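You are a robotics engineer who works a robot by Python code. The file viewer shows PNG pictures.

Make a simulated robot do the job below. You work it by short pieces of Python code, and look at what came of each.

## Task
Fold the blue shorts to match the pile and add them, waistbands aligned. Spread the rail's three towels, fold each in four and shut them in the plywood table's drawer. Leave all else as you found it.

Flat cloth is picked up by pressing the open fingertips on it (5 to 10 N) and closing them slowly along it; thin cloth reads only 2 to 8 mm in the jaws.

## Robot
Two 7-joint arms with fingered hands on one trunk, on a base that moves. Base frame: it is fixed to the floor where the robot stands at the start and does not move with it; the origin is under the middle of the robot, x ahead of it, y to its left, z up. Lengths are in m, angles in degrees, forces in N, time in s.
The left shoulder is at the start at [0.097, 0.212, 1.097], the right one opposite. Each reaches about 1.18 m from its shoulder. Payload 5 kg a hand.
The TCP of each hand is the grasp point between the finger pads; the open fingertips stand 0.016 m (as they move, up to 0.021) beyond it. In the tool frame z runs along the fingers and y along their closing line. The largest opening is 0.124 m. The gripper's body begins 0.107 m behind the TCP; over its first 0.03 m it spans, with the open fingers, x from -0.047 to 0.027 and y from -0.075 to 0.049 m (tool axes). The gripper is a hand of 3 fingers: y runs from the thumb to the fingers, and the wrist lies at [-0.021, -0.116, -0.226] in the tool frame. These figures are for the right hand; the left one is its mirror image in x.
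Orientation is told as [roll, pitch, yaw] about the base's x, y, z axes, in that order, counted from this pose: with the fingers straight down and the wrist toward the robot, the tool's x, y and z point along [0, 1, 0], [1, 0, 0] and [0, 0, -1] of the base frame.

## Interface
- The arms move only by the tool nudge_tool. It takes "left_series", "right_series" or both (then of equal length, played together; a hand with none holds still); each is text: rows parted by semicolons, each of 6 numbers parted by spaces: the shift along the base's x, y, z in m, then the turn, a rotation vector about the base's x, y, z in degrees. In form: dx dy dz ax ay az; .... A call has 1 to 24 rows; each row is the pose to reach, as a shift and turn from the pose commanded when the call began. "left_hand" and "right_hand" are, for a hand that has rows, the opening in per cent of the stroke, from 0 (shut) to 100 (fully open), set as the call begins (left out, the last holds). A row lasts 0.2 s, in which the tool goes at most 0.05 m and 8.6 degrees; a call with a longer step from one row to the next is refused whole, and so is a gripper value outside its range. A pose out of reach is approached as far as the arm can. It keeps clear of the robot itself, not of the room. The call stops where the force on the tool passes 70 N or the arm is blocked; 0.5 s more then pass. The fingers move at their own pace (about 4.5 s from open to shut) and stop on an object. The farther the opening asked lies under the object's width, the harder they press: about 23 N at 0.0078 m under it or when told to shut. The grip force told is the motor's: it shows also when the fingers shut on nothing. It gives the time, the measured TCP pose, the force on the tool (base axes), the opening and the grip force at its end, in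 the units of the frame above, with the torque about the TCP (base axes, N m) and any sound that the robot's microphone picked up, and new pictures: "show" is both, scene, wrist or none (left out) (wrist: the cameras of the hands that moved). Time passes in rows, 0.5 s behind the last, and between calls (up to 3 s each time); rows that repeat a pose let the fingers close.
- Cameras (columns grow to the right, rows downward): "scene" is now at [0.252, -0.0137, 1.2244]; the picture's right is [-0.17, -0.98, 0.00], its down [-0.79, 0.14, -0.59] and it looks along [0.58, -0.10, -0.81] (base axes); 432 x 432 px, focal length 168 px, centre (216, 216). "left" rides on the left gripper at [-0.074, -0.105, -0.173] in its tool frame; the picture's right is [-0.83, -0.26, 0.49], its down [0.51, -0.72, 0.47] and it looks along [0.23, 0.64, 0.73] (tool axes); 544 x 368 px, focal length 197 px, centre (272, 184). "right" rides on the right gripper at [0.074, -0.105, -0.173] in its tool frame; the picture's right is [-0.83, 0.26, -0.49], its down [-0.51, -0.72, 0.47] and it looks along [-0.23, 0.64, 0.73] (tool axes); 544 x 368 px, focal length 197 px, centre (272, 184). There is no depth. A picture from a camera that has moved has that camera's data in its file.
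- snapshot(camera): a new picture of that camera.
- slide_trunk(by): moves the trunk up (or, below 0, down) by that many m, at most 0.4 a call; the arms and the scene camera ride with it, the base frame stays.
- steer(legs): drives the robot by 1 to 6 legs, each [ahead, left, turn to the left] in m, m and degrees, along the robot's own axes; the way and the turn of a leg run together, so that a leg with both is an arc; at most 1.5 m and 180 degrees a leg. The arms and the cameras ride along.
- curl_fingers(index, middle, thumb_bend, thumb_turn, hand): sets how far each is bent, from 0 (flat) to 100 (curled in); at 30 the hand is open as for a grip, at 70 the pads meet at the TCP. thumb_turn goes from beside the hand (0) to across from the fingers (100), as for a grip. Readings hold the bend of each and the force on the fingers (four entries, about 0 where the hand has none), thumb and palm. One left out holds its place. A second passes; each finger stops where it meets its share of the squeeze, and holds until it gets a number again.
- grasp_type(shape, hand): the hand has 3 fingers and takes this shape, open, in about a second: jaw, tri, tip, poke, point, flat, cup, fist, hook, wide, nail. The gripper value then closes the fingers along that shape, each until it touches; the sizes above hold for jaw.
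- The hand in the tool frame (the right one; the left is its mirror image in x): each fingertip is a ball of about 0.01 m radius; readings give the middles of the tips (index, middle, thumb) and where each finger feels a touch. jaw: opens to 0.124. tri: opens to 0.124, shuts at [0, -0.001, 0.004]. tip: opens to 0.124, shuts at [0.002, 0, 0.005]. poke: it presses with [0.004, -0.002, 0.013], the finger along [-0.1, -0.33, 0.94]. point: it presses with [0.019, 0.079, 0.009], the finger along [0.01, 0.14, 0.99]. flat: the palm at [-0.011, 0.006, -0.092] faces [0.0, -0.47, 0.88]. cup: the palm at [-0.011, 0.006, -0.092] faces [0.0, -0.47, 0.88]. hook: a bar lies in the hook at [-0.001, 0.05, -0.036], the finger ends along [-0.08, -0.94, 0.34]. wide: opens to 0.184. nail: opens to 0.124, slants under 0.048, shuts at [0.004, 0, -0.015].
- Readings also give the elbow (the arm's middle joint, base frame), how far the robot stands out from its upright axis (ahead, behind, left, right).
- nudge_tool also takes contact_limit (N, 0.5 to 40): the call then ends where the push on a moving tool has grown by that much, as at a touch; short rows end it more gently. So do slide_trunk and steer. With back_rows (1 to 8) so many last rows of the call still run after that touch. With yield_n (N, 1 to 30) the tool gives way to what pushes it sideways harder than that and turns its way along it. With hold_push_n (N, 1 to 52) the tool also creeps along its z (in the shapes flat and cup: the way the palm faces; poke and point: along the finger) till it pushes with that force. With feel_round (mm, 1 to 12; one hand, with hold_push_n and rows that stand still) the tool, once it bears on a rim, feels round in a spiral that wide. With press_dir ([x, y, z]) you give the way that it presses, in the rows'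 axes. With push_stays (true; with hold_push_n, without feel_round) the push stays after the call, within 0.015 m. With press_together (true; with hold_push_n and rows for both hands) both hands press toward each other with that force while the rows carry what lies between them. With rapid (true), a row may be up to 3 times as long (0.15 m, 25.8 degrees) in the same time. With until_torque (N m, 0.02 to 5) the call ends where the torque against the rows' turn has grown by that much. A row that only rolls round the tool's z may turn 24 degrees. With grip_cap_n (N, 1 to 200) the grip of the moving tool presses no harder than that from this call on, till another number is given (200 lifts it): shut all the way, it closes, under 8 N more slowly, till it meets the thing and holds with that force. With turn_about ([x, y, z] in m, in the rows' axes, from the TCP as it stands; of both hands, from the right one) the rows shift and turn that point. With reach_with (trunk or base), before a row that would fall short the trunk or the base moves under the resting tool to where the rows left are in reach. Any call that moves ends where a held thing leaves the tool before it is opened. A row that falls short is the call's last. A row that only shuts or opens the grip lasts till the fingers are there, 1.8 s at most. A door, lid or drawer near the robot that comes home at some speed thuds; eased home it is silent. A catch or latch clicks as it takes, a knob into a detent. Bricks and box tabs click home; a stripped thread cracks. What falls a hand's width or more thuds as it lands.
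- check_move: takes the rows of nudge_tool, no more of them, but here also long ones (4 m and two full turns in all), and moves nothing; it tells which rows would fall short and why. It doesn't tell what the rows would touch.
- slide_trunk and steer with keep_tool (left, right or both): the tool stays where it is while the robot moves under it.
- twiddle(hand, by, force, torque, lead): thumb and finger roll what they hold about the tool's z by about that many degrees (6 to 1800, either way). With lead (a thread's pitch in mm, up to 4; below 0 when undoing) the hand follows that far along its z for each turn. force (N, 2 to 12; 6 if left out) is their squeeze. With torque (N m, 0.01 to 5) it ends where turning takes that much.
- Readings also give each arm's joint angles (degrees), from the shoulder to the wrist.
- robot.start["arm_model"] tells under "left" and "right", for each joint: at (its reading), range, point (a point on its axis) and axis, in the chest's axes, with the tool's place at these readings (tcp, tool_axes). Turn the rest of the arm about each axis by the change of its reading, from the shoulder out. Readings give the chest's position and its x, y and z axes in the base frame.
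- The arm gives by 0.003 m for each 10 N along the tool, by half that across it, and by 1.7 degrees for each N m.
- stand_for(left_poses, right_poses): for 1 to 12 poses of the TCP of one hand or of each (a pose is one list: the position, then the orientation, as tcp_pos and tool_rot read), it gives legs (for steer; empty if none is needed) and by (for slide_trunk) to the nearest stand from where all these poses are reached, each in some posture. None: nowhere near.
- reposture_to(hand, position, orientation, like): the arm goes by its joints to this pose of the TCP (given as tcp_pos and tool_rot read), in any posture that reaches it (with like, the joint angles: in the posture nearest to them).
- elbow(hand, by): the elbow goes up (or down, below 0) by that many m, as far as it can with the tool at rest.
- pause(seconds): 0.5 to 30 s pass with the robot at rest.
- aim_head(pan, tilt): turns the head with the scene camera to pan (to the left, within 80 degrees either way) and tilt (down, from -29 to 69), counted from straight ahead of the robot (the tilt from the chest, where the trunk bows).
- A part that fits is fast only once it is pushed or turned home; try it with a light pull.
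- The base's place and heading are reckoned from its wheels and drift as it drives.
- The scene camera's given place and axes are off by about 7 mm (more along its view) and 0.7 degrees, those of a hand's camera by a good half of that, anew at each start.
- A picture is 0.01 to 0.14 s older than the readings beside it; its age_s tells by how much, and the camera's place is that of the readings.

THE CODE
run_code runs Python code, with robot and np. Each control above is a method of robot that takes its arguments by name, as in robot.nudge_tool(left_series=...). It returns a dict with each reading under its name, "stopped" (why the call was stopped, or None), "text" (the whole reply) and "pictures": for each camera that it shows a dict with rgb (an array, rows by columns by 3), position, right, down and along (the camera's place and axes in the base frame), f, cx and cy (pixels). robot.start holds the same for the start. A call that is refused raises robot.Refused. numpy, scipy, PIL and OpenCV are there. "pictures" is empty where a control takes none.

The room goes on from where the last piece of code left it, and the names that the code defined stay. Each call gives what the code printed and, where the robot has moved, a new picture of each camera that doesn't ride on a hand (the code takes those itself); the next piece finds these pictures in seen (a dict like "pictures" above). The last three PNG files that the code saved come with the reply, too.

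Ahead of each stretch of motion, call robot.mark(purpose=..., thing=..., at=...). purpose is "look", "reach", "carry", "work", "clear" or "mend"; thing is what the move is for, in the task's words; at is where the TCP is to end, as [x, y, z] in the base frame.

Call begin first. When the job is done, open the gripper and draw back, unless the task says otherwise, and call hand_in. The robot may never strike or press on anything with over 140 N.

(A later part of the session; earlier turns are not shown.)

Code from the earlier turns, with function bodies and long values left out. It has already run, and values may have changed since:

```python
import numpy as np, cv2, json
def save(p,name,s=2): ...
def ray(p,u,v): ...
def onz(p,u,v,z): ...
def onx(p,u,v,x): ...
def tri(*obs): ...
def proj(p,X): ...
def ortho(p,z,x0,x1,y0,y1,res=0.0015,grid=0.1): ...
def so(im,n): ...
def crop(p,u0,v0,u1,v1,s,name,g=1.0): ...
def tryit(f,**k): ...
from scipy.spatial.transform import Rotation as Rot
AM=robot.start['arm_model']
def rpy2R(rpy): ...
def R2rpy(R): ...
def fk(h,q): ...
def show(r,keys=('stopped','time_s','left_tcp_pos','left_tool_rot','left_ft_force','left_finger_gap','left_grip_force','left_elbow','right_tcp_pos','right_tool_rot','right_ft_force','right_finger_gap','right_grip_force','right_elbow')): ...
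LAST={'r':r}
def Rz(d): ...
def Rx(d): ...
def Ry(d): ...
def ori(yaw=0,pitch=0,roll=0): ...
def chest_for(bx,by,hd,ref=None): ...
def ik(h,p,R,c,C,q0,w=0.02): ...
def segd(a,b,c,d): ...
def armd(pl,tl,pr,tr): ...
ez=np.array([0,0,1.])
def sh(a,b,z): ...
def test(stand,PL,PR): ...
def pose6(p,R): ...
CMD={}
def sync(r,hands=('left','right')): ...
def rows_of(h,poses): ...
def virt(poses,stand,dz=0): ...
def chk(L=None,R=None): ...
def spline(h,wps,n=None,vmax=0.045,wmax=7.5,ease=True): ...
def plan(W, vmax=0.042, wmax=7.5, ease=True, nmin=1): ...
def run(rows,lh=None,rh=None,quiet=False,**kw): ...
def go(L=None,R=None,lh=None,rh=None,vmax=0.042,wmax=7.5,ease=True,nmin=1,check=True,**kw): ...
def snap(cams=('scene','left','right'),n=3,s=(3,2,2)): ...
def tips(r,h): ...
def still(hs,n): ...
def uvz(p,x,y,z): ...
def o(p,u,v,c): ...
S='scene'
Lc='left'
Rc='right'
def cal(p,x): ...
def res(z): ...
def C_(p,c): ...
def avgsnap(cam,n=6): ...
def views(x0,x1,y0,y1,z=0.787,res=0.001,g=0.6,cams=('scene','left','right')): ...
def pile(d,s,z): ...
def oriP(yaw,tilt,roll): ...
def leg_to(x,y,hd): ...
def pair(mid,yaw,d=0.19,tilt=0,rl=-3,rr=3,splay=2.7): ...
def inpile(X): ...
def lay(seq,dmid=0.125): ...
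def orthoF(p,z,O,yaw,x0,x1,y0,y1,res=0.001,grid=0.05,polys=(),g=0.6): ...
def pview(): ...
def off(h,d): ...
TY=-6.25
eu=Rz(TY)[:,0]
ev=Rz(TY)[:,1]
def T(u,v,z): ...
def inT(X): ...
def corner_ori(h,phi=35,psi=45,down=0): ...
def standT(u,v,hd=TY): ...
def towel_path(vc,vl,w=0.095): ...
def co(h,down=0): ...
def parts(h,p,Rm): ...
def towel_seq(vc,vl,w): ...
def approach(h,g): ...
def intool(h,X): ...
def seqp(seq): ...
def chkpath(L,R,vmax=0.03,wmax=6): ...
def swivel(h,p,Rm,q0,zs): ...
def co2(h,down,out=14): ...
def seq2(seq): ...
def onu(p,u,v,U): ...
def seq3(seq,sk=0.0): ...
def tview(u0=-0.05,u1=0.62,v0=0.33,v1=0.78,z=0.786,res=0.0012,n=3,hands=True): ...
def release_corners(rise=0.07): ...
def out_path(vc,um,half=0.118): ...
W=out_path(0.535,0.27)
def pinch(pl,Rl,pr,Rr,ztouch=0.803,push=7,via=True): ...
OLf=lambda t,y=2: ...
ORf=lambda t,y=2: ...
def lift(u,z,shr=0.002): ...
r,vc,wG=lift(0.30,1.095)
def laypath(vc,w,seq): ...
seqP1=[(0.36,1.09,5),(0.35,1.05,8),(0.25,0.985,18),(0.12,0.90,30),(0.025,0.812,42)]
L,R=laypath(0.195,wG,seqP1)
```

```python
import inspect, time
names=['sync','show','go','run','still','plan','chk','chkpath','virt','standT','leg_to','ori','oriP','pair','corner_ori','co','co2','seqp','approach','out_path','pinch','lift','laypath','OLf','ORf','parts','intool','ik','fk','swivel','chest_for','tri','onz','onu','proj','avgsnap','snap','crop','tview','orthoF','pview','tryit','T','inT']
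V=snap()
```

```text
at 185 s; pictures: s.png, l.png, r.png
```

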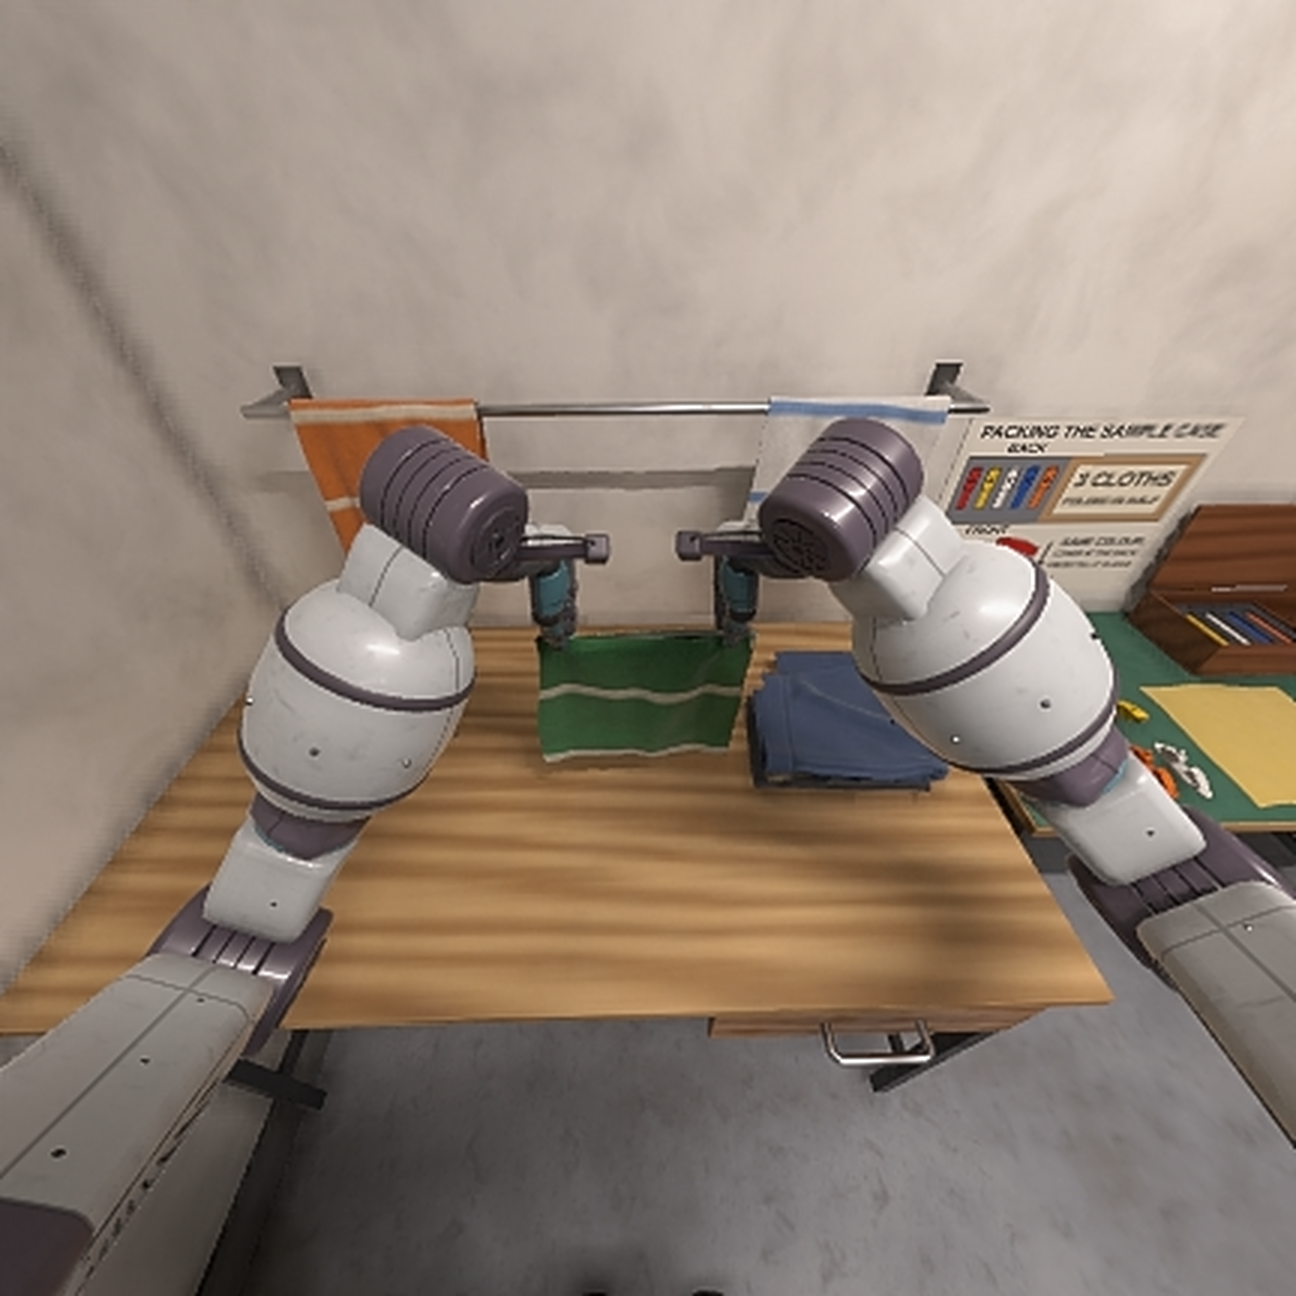

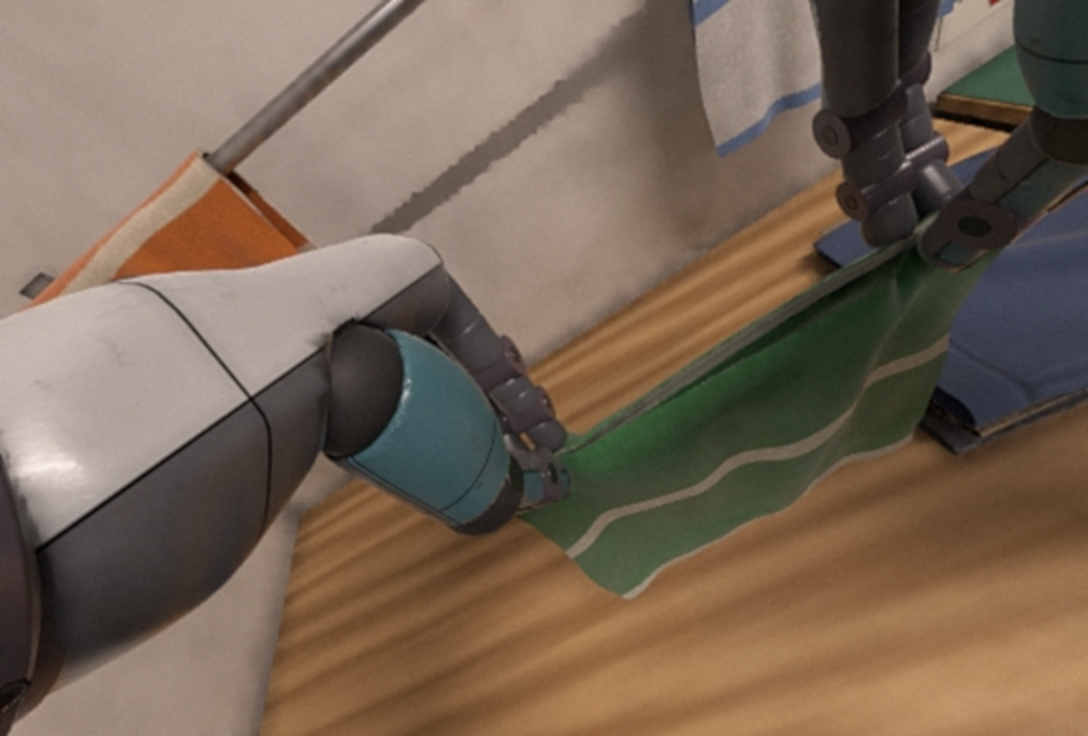

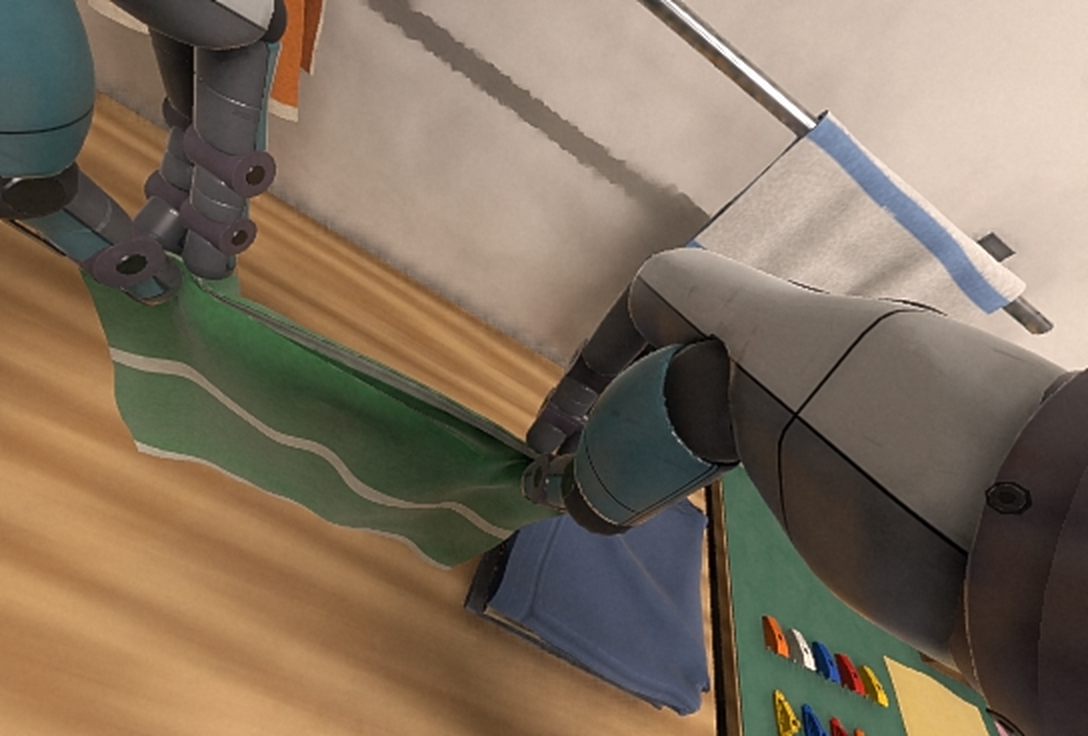

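```python
print(wG, seqP1)
for st in [(-0.40,0.245),(-0.42,0.245),(-0.44,0.245),(-0.42,0.22)]:
    s=standT(*st)
    L,R=laypath(0.195,wG,seqP1)
    print(st, chkpath(virt(L,s),virt(R,s)))
r=LAST['r']; print({k:r[k] for k in r if 'joint' in k or 'stands' in k})
# hem height check
for c,px in (('left',[(627/2,598/2),(912/2,438/2)]),('right',[(137/2,447/2),(450/2,568/2)])):
    print(c,[onu(V[c],u,v,0.30).round(3) for u,v in px])
print(tri((V['left'],627/2,598/2),(V['right'],137/2,447/2)), inT(tri((V['left'],627/2,598/2),(V['right'],137/2,447/2))[0]))
print(inT(tri((V['left'],912/2,438/2),(V['right'],450/2,568/2))[0]))
```

```text
0.09985976880005179 [(0.36, 1.09, 5), (0.35, 1.05, 8), (0.25, 0.985, 18), (0.12, 0.9, 30), (0.025, 0.812, 42)]
(-0.4, 0.245) every row is in reach
(-0.42, 0.245) every row is in reach
(-0.44, 0.245) every row is in reach
(-0.42, 0.22) every row is in reach
{'left_joint angles': [58.2, 20.1, -24.0, 126.4, 21.0, -111.6, 34.6], 'right_joint angles': [66.1, 31.2, -36.4, 126.2, 30.6, -105.5, 49.1], "left joints allow a turn about the tool's z of": [240.0, -10.0], "right joints allow a turn about the tool's z of": [90.0, -240.0], 'stands out': [0.71, 0.26, 0.45, 0.53]}
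left [array([0.3  , 0.71 , 0.751]), array([0.3  , 0.389, 0.816])]
right [array([0.3  , 0.729, 0.76 ]), array([0.3  , 0.404, 0.829])]
(array([0.9641, 0.2583, 0.8745]), [0.0009, 0.0009]) [0.2715 0.6769 0.8745]
[0.2845 0.4147 0.8783]
at 185 s; pictures: scene
```

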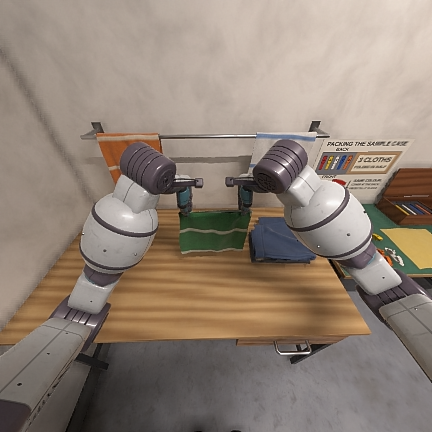

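```python
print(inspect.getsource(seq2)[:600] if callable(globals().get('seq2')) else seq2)
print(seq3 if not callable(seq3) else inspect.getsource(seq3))
gWl=T(0.58,0.368-0.028,0.994+0.028); gWr=T(0.578,0.125+0.028,0.993+0.028)
for st in [(-0.37,0.245),(-0.38,0.245),(-0.39,0.245),(-0.40,0.245)]:
    s=standT(*st)
    L,R=laypath(0.195,wG,seqP1)
    print(st, chkpath(virt(L,s),virt(R,s)))
    c,C=chest_for(*s)
    for h,g in ((Lc,gWl),(Rc,gWr)):
        q,e,pts=ik(h,g,co(h),c,C,LAST['r'][h+'_joint angles'])
        print('   ',h,q.round(0),round(e,2),inT(pts[3]).round(2))
print(AM['left']['range'])
```

```text
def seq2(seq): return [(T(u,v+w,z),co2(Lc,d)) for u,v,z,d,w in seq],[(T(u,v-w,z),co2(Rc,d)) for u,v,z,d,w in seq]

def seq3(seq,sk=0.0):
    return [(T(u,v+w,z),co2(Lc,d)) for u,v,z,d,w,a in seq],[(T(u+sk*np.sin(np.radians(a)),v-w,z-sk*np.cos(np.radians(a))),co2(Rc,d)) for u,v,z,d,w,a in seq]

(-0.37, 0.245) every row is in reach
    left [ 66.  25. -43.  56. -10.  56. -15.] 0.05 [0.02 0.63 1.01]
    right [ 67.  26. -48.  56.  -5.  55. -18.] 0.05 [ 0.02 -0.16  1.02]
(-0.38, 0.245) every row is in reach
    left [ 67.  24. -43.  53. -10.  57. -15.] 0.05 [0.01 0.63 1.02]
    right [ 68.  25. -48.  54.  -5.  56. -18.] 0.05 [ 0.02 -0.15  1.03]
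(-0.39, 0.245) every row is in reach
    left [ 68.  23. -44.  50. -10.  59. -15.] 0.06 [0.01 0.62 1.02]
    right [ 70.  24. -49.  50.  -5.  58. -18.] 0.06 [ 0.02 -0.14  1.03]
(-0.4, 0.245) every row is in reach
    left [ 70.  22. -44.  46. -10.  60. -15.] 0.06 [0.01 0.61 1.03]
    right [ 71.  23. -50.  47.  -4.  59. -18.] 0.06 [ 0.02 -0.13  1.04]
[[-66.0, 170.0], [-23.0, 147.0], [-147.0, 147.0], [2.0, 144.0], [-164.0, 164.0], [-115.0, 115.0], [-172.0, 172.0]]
at 185 s; pictures: scene
```

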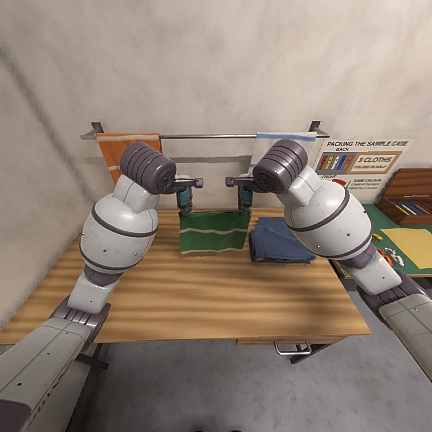

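```python
robot.mark(purpose='carry',thing='green towel',at=list(T(0.275,0.245,1.095).round(3)))
r=robot.steer(legs=[leg_to(*standT(-0.385,0.245))]); sync(r); show(r); print(r['robot x, y, heading'])
print(inT(CMD[Lc][0]),inT(CMD[Rc][0]))
V=tview(-0.1,0.65,-0.1,0.7,z=0.781,res=0.0016)
save(V[S],'s.png',3)
```

```text
stopped=None | time_s=188.5 | Ltcp_pos=[0.9272, -0.0683, 1.095] | Ltool_rot=[-2.1, -4.6, -8.3] | Lft_force=[-0.1, -2.7, -0.5] | Lfinger_gap=0.0 | Lgrip_force=23.0 | Lelbow=[0.6539, 0.222, 0.9668] | Rtcp_pos=[0.9062, -0.2674, 1.0943] | Rtool_rot=[2.0, -4.7, -4.5] | Rft_force=[0.4, 2.1, -0.3] | Rfinger_gap=0.0 | Rgrip_force=22.8 | Relbow=[0.5841, -0.579, 1.0341]
[0.261, -0.0961, -6.2]
[0.2704 0.3482 1.095 ] [0.2712 0.148  1.0943]
at 190 s; pictures: scene, o.png, h.png, s.png
```

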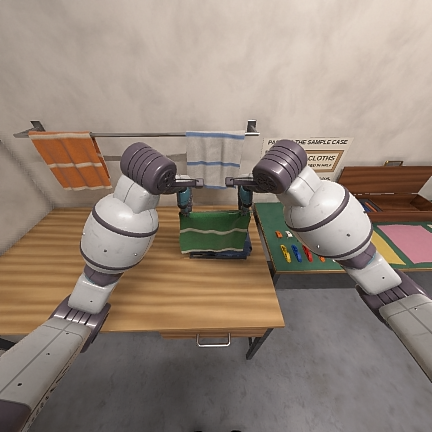

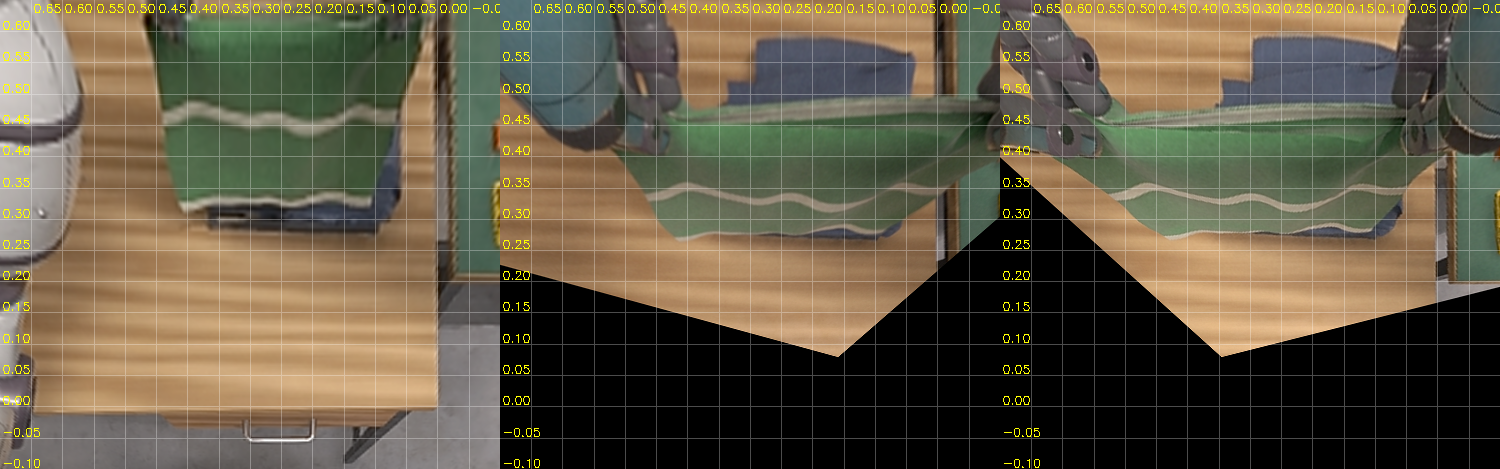

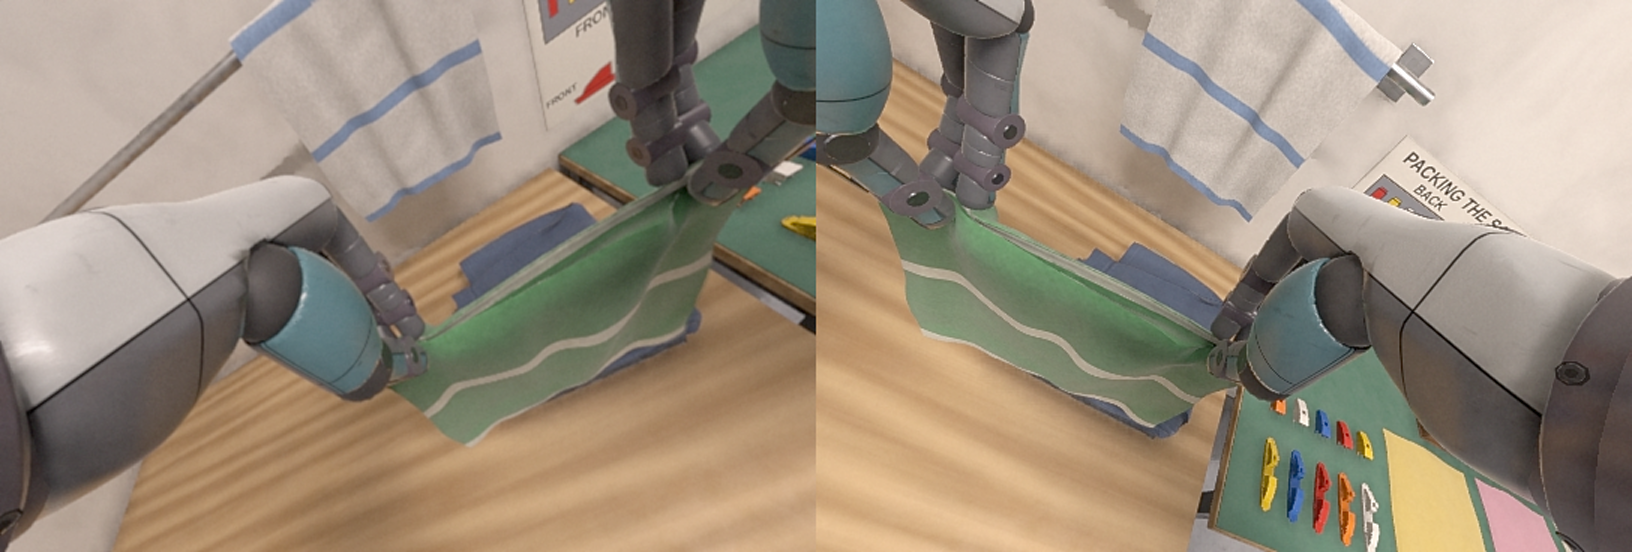

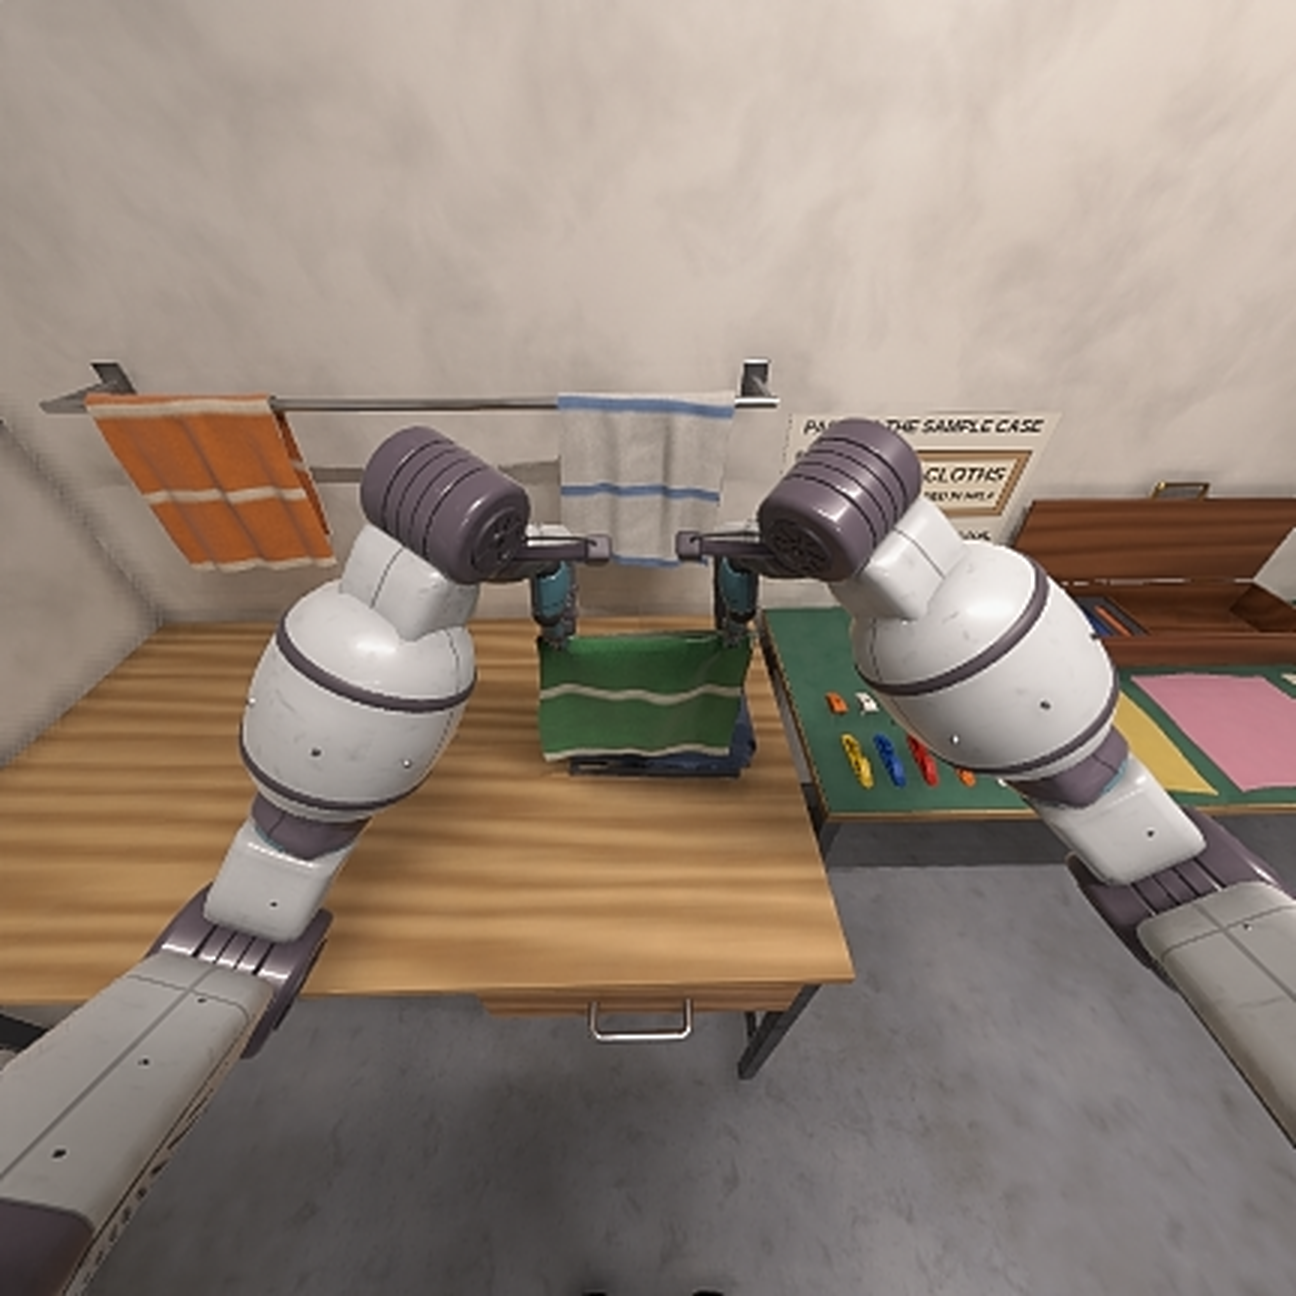

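```python
seqP1=[(0.355,1.085,5),(0.355,1.047,8),(0.25,0.985,18),(0.12,0.90,30),(0.025,0.812,42)]
L,R=laypath(0.205,wG,seqP1)
robot.mark(purpose='work',thing='green towel',at=list(T(0.025,0.205,0.812).round(3)))
r=go(L=L,R=R,vmax=0.028)
V=tview(-0.1,0.65,-0.05,0.5,z=0.786,res=0.0012)
save(V[S],'s.png',2)
```

```text
stopped=None | time_s=197.3 | Ltcp_pos=[0.6783, -0.0845, 0.8121] | Ltool_rot=[-2.6, -41.7, -6.8] | Lft_force=[0.8, -3.0, -0.6] | Lfinger_gap=0.0 | Lgrip_force=22.9 | Lelbow=[0.2322, 0.362, 0.915] | Rtcp_pos=[0.6561, -0.2825, 0.8126] | Rtool_rot=[2.7, -41.7, -5.8] | Rft_force=[-0.2, 1.5, 0.4] | Rfinger_gap=0.0 | Rgrip_force=22.8 | Relbow=[0.1489, -0.6341, 0.977]
>> ["left joints allow a turn about the tool's z of: [280.0, -50.0]", "right joints allow a turn about the tool's z of: [90.0, -270.0]"]
at 197 s; pictures: scene, o.png, h.png, s.png
```

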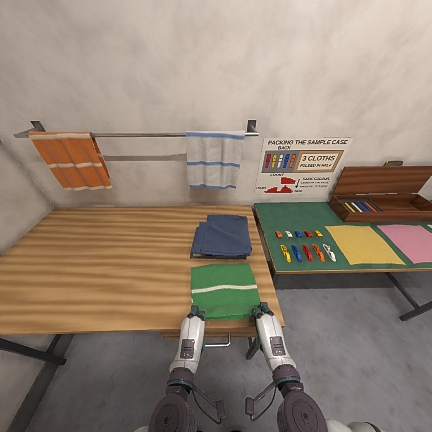

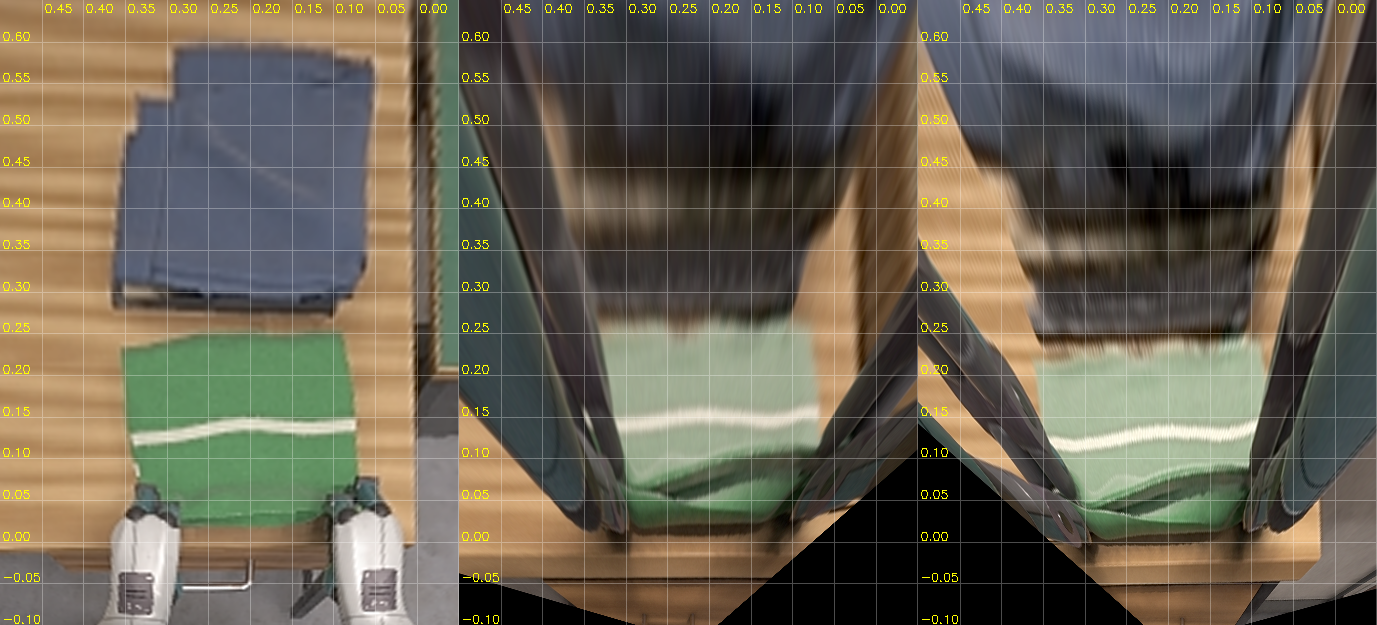

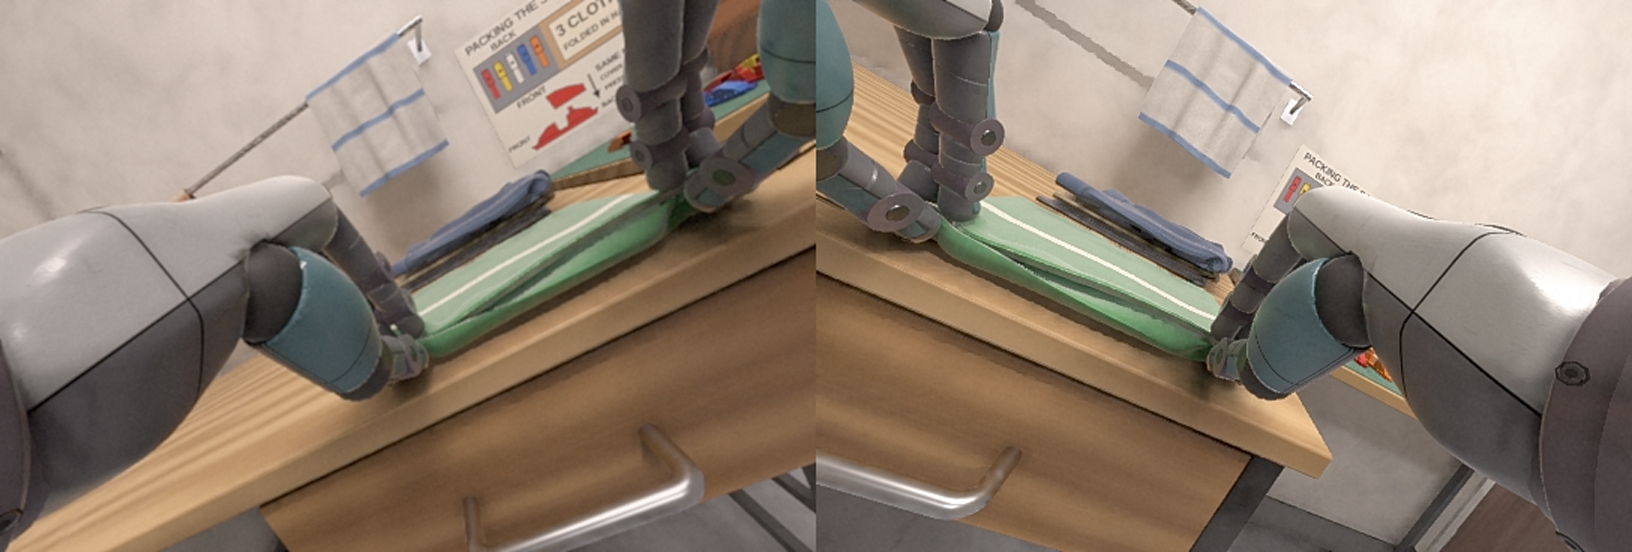

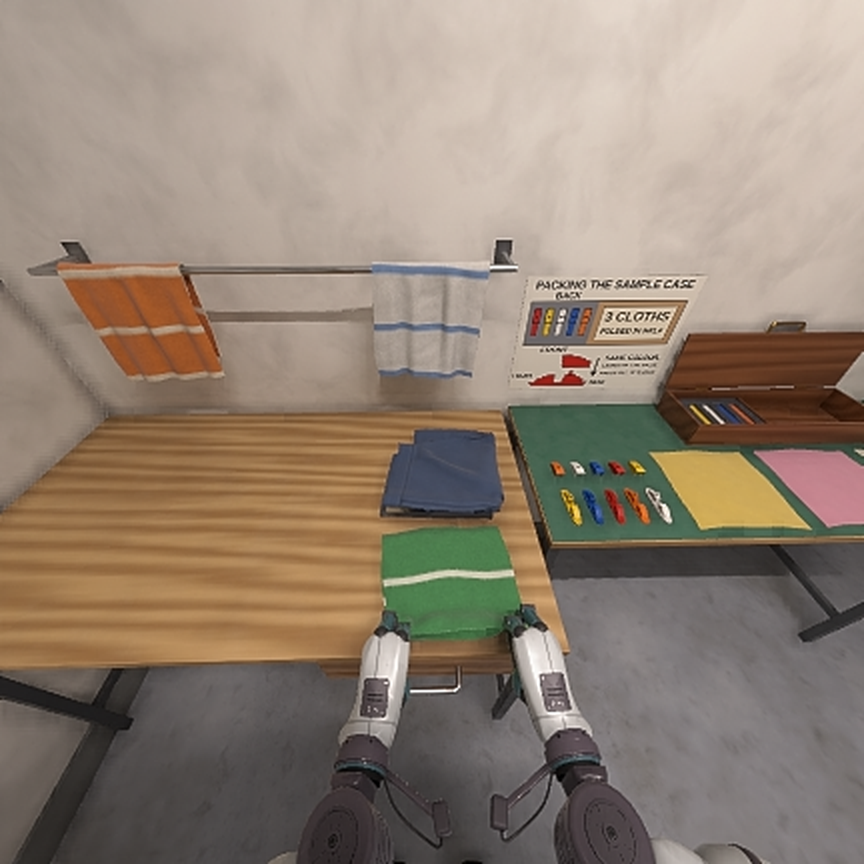

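```python
V={c:avgsnap(c,6) for c in (S,Lc,Rc)}
ims=[]
for c in (S,Lc,Rc):
    P=[proj(V[c],T(*x)) for x in ((0.578,0.368,0.994),(0.57,0.125,0.993))]
    print(c,np.round(P,1))
    row=[]
    for p in P:
        u,v=np.round(p).astype(int); a=V[c]['rgb'][v-15:v+15,u-15:u+15]
        a=cv2.resize(a,None,fx=12,fy=12,interpolation=cv2.INTER_CUBIC)
        cv2.drawMarker(a,(int((p[0]-(u-15)+0.0)*12),int((p[1]-(v-15)+0.0)*12)),(255,0,0),cv2.MARKER_CROSS,12,1)
        row.append(a)
    ims.append(np.vstack(row))
so(np.hstack(ims),'a.png')
r=LAST['r']; print({k:r[k] for k in r if 'joint' in k or 'stands' in k})
```

```text
scene [[191.3 187.3]
 [237.7 188. ]]
left [[243.8 131.6]
 [301.2  93.4]]
right [[219.8  81.5]
 [279.8 119.7]]
{'left_joint angles': [-1.5, 33.7, -46.3, 132.2, -68.8, -53.9, 79.8], 'right_joint angles': [-1.5, 46.9, -45.0, 134.3, -67.3, -56.3, 90.6], "left joints allow a turn about the tool's z of": [280.0, -50.0], "right joints allow a turn about the tool's z of": [90.0, -270.0], 'stands out': [0.44, 0.26, 0.55, 0.64]}
at 197 s; pictures: a.png
```

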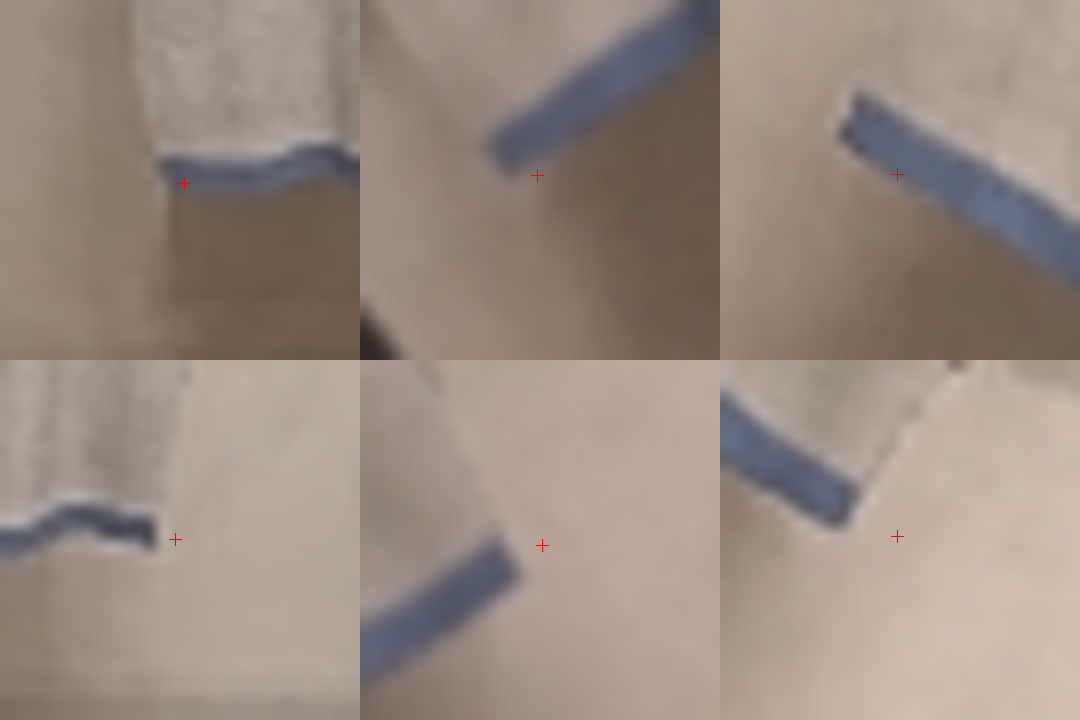

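```python
BL=tri((V[S],189.6,187.6),(V[Lc],241.1,132.0),(V[Rc],214.6,78.3)); BR=tri((V[S],236.0,188.8),(V[Lc],299.7,96.2),(V[Rc],275.2,119.3))
print(inT(BL[0]).round(4),BL[1],inT(BR[0]).round(4),BR[1])
def simj(h,W,q0=None,start=None,stand=None,w=0.05,every=2):
    old=CMD[h]
    if start is not None: CMD[h]=start
    rows=plan({h:W},0.04,7.5)[h]; CMD[h]=old
    if stand is None: c,C=np.array(LAST['r']['chest position']),np.array(LAST['r']['chest axes']).T
    else: c,C=chest_for(*stand)
    q=np.array(q0 if q0 is not None else LAST['r'][h+'_joint angles'],float)
    for i,(p,Rm) in enumerate(rows):
        q,e,pts=ik(h,p,Rm,c,C,q,w)
        if i%every==0 or i==len(rows)-1: print(h[0],i,inT(p).round(3),q.round(0),round(e,1),'elb',inT(pts[3]).round(2),{k:v for k,v in parts(h,p,Rm).items() if k in('cam','wrist')})
    return q
gl=T(0.58,0.378-0.028,0.994+0.028); gr=T(0.578,0.135+0.028,0.993+0.028)
W={}
for h,g,sg in ((Lc,gl,1),(Rc,gr,-1)):
    p,Rm=CMD[h]; pre=g-0.10*co(h)[:,2]-0.012*co(h)[:,1]
    W[h]=[(p-0.008*eu+0.03*ez+sg*0.005*ev,Rm),(p+0.05*eu+0.12*ez+sg*0.03*ev,Rot.from_matrix(np.array([Rm,co(h)])).mean([0.8,0.2]).as_matrix()),(pre,co(h))]
    simj(h,W[h])
```

```text
[0.5706 0.3792 0.9952] [0.0033, 0.0035, 0.0067] [0.5702 0.1358 0.9872] [0.0026, 0.0021, 0.0047]
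l 0 [0.018 0.308 0.832] [ -2.  34. -46. 135. -68. -55.  78.] 0.0 elb [-0.47  0.7   0.92] {'cam': array([-0.178,  0.243,  0.893]), 'wrist': array([-0.218,  0.34 ,  0.921])}
l 2 [0.042 0.325 0.903] [  1.  38. -45. 141. -66. -54.  71.] 0.0 elb [-0.44  0.73  0.93] {'cam': array([-0.163,  0.268,  0.938]), 'wrist': array([-0.2  ,  0.365,  0.97 ])}
l 4 [0.093 0.339 0.94 ] [  7.  43. -43. 140. -66. -49.  70.] 0.0 elb [-0.4   0.76  0.94] {'cam': array([-0.118,  0.297,  0.939]), 'wrist': array([-0.153,  0.394,  0.976])}
l 6 [0.148 0.351 0.957] [ 13.  46. -41. 134. -74. -40.  76.] 0.0 elb [-0.36  0.79  0.96] {'cam': array([-0.062,  0.333,  0.915]), 'wrist': array([-0.095,  0.428,  0.959])}
l 8 [0.21  0.363 0.972] [ 21.  49. -41. 126. -89. -33.  90.] 0.0 elb [-0.31  0.8   0.98] {'cam': array([0.01 , 0.374, 0.892]), 'wrist': array([-0.022,  0.465,  0.943])}
l 10 [0.28  0.375 0.983] [  35.   52.  -49.  115. -110.  -33.  109.] 0.0 elb [-0.24  0.82  1.01] {'cam': array([0.1  , 0.417, 0.873]), 'wrist': array([0.067, 0.505, 0.93 ])}
l 12 [0.358 0.386 0.99 ] [  51.   52.  -60.  100. -130.  -39.  128.] 0.0 elb [-0.16  0.81  1.04] {'cam': array([0.206, 0.462, 0.858]), 'wrist': array([0.171, 0.545, 0.92 ])}
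l 14 [0.445 0.398 0.994] [  66.   47.  -70.   81. -147.  -50.  141.] 0.0 elb [-0.08  0.78  1.07] {'cam': array([0.326, 0.505, 0.85 ]), 'wrist': array([0.289, 0.583, 0.916])}
l 16 [0.499 0.404 0.995] [  73.   41.  -74.   65. -155.  -59.  146.] 0.0 elb [-0.03  0.74  1.08] {'cam': array([0.402, 0.528, 0.848]), 'wrist': array([0.362, 0.604, 0.916])}
r 0 [0.018 0.102 0.832] [ -2.  48. -45. 137. -67. -58.  90.] 0.0 elb [-0.44 -0.31  0.99] {'cam': array([-0.178,  0.167,  0.893]), 'wrist': array([-0.218,  0.07 ,  0.921])}
r 2 [0.043 0.083 0.903] [ -0.  54. -42. 143. -66. -57.  86.] 0.0 elb [-0.42 -0.34  1.02] {'cam': array([-0.162,  0.14 ,  0.938]), 'wrist': array([-0.199,  0.042,  0.97 ])}
r 4 [0.093 0.075 0.939] [  5.  57. -40. 141. -68. -51.  85.] 0.0 elb [-0.38 -0.35  1.03] {'cam': array([-0.119,  0.117,  0.939]), 'wrist': array([-0.154,  0.021,  0.976])}
r 6 [0.146 0.078 0.957] [ 12.  57. -40. 134. -78. -43.  89.] 0.0 elb [-0.35 -0.36  1.03] {'cam': array([-0.065,  0.096,  0.915]), 'wrist': array([-0.097,  0.001,  0.959])}
r 8 [0.207 0.081 0.971] [ 21.  56. -41. 126. -93. -36.  98.] 0.0 elb [-0.31 -0.35  1.02] {'cam': array([0.007, 0.071, 0.892]), 'wrist': array([-0.025, -0.021,  0.942])}
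r 10 [0.276 0.087 0.982] [  34.   56.  -49.  115. -112.  -35.  113.] 0.0 elb [-0.24 -0.35  1.03] {'cam': array([0.096, 0.045, 0.872]), 'wrist': array([ 0.064, -0.043,  0.929])}
r 12 [0.355 0.094 0.989] [  50.   53.  -59.  101. -131.  -39.  129.] 0.0 elb [-0.16 -0.33  1.04] {'cam': array([0.202, 0.019, 0.857]), 'wrist': array([ 0.168, -0.064,  0.919])}
r 14 [0.443 0.103 0.993] [  65.   46.  -69.   81. -147.  -49.  140.] 0.0 elb [-0.08 -0.29  1.06] {'cam': array([ 0.324, -0.004,  0.849]), 'wrist': array([ 0.286, -0.082,  0.915])}
r 16 [0.497 0.109 0.994] [  72.   40.  -73.   67. -155.  -57.  145.] 0.0 elb [-0.02 -0.25  1.07] {'cam': array([ 0.4  , -0.015,  0.847]), 'wrist': array([ 0.36 , -0.091,  0.915])}
at 197 s; pictures: none, as the robot has not moved
```

```python
cl,cr=inT(BL[0]),inT(BR[0])
gl=T(0.577,cl[1]-0.028,cl[2]+0.028); gr=T(0.576,cr[1]+0.028,cr[2]+0.028)
vW=(cl[1]+cr[1])/2; wW=(cl[1]-cr[1])/2-0.028; print(vW,wW)
W={}
for h,g,sg in ((Lc,gl,1),(Rc,gr,-1)):
    p,Rm=CMD[h]; pre=g-0.10*co(h)[:,2]-0.012*co(h)[:,1]
    W[h]=[(p-0.008*eu+0.03*ez+sg*0.005*ev,Rm),(p+0.05*eu+0.12*ez+sg*0.03*ev,Rot.from_matrix(np.array([Rm,co(h)])).mean([0.8,0.2]).as_matrix()),(pre,co(h))]
print(chkpath(W[Lc],W[Rc]))
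A={Lc:approach(Lc,gl),Rc:approach(Rc,gr)}
print(chkpath(W[Lc]+A[Lc],W[Rc]+A[Rc]))
LL,RR=seqp([(0.52,vW,1.04,6,wW),(0.43,vW,1.11,20,wW),(0.38,vW,1.23,36,wW),(0.37,vW,1.36,60,wW),(0.37,vW,1.52,62,wW),(0.38,vW,1.70,56,wW)])
print(chkpath(W[Lc]+A[Lc]+LL,W[Rc]+A[Rc]+RR))
q=simj(Lc,W[Lc]+A[Lc]+LL,every=3)
```

```text
0.2574790550450582 0.09369537357474848
every row is in reach
every row is in reach
every row is in reach
l 0 [0.018 0.308 0.834] [ -2.  34. -46. 135. -68. -55.  78.] 0.0 elb [-0.47  0.7   0.92] {'cam': array([-0.178,  0.243,  0.895]), 'wrist': array([-0.219,  0.341,  0.923])}
l 3 [0.077 0.335 0.933] [  5.  41. -43. 141. -64. -51.  69.] 0.0 elb [-0.41  0.75  0.94] {'cam': array([-0.132,  0.287,  0.947]), 'wrist': array([-0.168,  0.384,  0.982])}
l 6 [0.179 0.357 0.958] [ 16.  47. -40. 130. -78. -36.  81.] 0.0 elb [-0.34  0.79  0.96] {'cam': array([-0.029,  0.348,  0.903]), 'wrist': array([-0.061,  0.442,  0.949])}
l 9 [0.306 0.379 0.971] [  38.   51.  -51.  111. -112.  -33.  113.] 0.1 elb [-0.22  0.81  1.01] {'cam': array([0.125, 0.42 , 0.862]), 'wrist': array([0.093, 0.508, 0.918])}
l 12 [0.433 0.397 0.984] [  63.   48.  -68.   84. -142.  -47.  138.] 0.0 elb [-0.09  0.79  1.06] {'cam': array([0.301, 0.493, 0.843]), 'wrist': array([0.264, 0.573, 0.908])}
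l 15 [0.539 0.378 1.009] [  77.   36.  -76.   59. -155.  -60.  148.] 0.0 elb [0.01 0.71 1.09] {'cam': array([0.442, 0.502, 0.863]), 'wrist': array([0.401, 0.578, 0.931])}
l 18 [0.508 0.351 1.046] [  77.   42.  -75.   75. -151.  -45.  150.] 0.0 elb [-0.02  0.75  1.11] {'cam': array([0.391, 0.476, 0.914]), 'wrist': array([0.361, 0.551, 0.987])}
l 21 [0.418 0.351 1.128] [  80.   56.  -74.  102. -142.  -23.  157.] 0.0 elb [-0.08  0.83  1.16] {'cam': array([0.272, 0.476, 1.03 ]), 'wrist': array([0.261, 0.551, 1.109])}
l 24 [0.378 0.351 1.245] [ 107.   63.  -90.  113. -129.   -9.  172.] 0.1 elb [-0.09  0.87  1.29] {'cam': array([0.21 , 0.476, 1.191]), 'wrist': array([0.222, 0.551, 1.27 ])}
l 27 [0.37  0.351 1.367] [ 152.   56. -126.  114.  -90.   -2.  172.] 23.7 elb [-0.11  0.84  1.48] {'cam': array([0.194, 0.476, 1.379]), 'wrist': array([0.234, 0.551, 1.448])}
l 30 [0.37  0.351 1.49 ] [135.  57. -90. 101. -53.  27. 137.] 0.0 elb [-0.07  0.84  1.43] {'cam': array([0.195, 0.476, 1.506]), 'wrist': array([0.236, 0.551, 1.574])}
l 33 [0.373 0.351 1.612] [142.  51. -87.  91. -51.  35. 137.] 0.0 elb [-0.06  0.81  1.48] {'cam': array([0.198, 0.476, 1.62 ]), 'wrist': array([0.235, 0.551, 1.69 ])}
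l 36 [0.38  0.351 1.7  ] [145.  46. -84.  81. -49.  40. 135.] 0.0 elb [-0.05  0.78  1.52] {'cam': array([0.204, 0.476, 1.699]), 'wrist': array([0.238, 0.551, 1.77 ])}
at 197 s; pictures: scene
```

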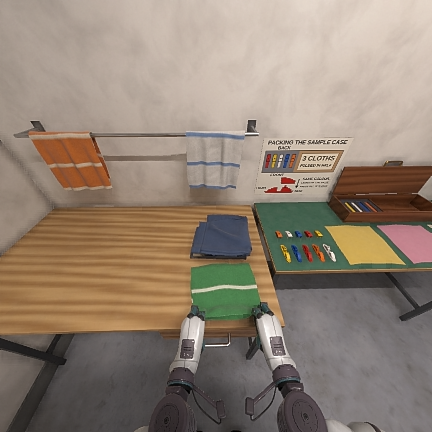

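```python
def simq(h,W,q0=None,start=None,stand=None,w=0.05,every=3,pr=True,post=0.0,qn=None):
    old=CMD[h]
    if start is not None: CMD[h]=start
    rows=plan({h:W},0.035,6)[h]; CMD[h]=old
    if stand is None: c,C=np.array(LAST['r']['chest position']),np.array(LAST['r']['chest axes']).T
    else: c,C=chest_for(*stand)
    q=np.array(q0 if q0 is not None else LAST['r'][h+'_joint angles'],float); Q=[]
    for i,(p,Rm) in enumerate(rows):
        qq=q.copy()
        if post: qq[:3]+=post*(np.array(qn[:3])-q[:3])
        q,e,pts=ik(h,p,Rm,c,C,qq,w); Q.append(q)
        if pr and (i%every==0 or i==len(rows)-1): print(h[0],i,inT(p).round(3),q.round(0),round(e,1),'elb',inT(pts[3]).round(2))
    return np.array(Q)
Q=simq(Lc,W[Lc]+A[Lc],pr=False); qg=Q[-1]; print(qg.round(0))
for name,sq in dict(a=[(0.52,vW,1.04,14,wW),(0.45,vW,1.11,38,wW),(0.41,vW,1.23,62,wW),(0.39,vW,1.36,70,wW),(0.38,vW,1.52,66,wW),(0.38,vW,1.70,60,wW)],
                    b=[(0.52,vW,1.04,20,wW),(0.45,vW,1.11,50,wW),(0.41,vW,1.23,70,wW),(0.39,vW,1.36,72,wW),(0.38,vW,1.52,66,wW),(0.38,vW,1.70,60,wW)]).items():
    LL,RR=seqp(sq); print(name)
    simq(Lc,LL,q0=qg,start=A[Lc][-1])
```

```text
[  79.   30.  -76.   51. -156.  -60.  150.]
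a
l 0 [0.562 0.351 1.026] [  79.   34.  -76.   58. -155.  -55.  152.] 0.0 elb [0.02 0.69 1.1 ]
l 3 [0.492 0.351 1.058] [  81.   47.  -78.   84. -148.  -33.  161.] 0.0 elb [-0.03  0.78  1.14]
l 6 [0.443 0.351 1.123] [ 100.   55.  -94.   99. -133.  -18.  172.] 0.1 elb [-0.04  0.83  1.25]
l 9 [0.412 0.351 1.22 ] [ 150.   44. -147.  107.  -92.  -27.  172.] 12.1 elb [-0.04  0.78  1.51]
l 12 [0.394 0.351 1.327] [122.  58. -90. 104. -53.  22. 131.] 0.2 elb [-0.06  0.84  1.36]
l 15 [0.383 0.351 1.437] [131.  56. -90. 100. -53.  29. 138.] 0.0 elb [-0.06  0.83  1.41]
l 18 [0.38  0.351 1.548] [138.  52. -87.  94. -52.  35. 140.] 0.0 elb [-0.05  0.81  1.46]
l 21 [0.38  0.351 1.658] [143.  47. -84.  84. -50.  41. 139.] 0.0 elb [-0.04  0.78  1.5 ]
l 23 [0.38  0.351 1.7  ] [145.  45. -83.  79. -50.  44. 138.] 0.0 elb [-0.04  0.77  1.52]
b
l 0 [0.567 0.351 1.024] [  79.   33.  -76.   57. -155.  -56.  152.] 0.0 elb [0.03 0.69 1.1 ]
l 3 [0.515 0.351 1.042] [  81.   44.  -79.   79. -149.  -36.  163.] 0.0 elb [-0.01  0.77  1.13]
l 6 [0.47  0.351 1.081] [  97.   52.  -94.   93. -135.  -22.  172.] 0.1 elb [-0.02  0.81  1.23]
l 9 [0.431 0.351 1.153] [ 142.   42. -147.  102.  -96.  -32.  172.] 4.0 elb [-0.01  0.76  1.48]
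l 12 [0.403 0.351 1.263] [115.  57. -89. 103. -53.  21. 128.] 0.2 elb [-0.05  0.84  1.33]
l 15 [0.389 0.351 1.371] [126.  57. -90. 101. -54.  27. 138.] 0.0 elb [-0.05  0.84  1.38]
l 18 [0.381 0.351 1.478] [133.  55. -88.  98. -54.  32. 140.] 0.0 elb [-0.06  0.83  1.43]
l 21 [0.38  0.351 1.586] [139.  51. -85.  91. -52.  38. 140.] 0.0 elb [-0.05  0.8   1.47]
l 24 [0.38  0.351 1.686] [144.  46. -82.  81. -51.  43. 139.] 0.0 elb [-0.04  0.77  1.51]
l 25 [0.38  0.351 1.7  ] [144.  45. -82.  79. -51.  44. 138.] 0.0 elb [-0.04  0.77  1.52]
at 197 s; pictures: none, as the robot has not moved
```

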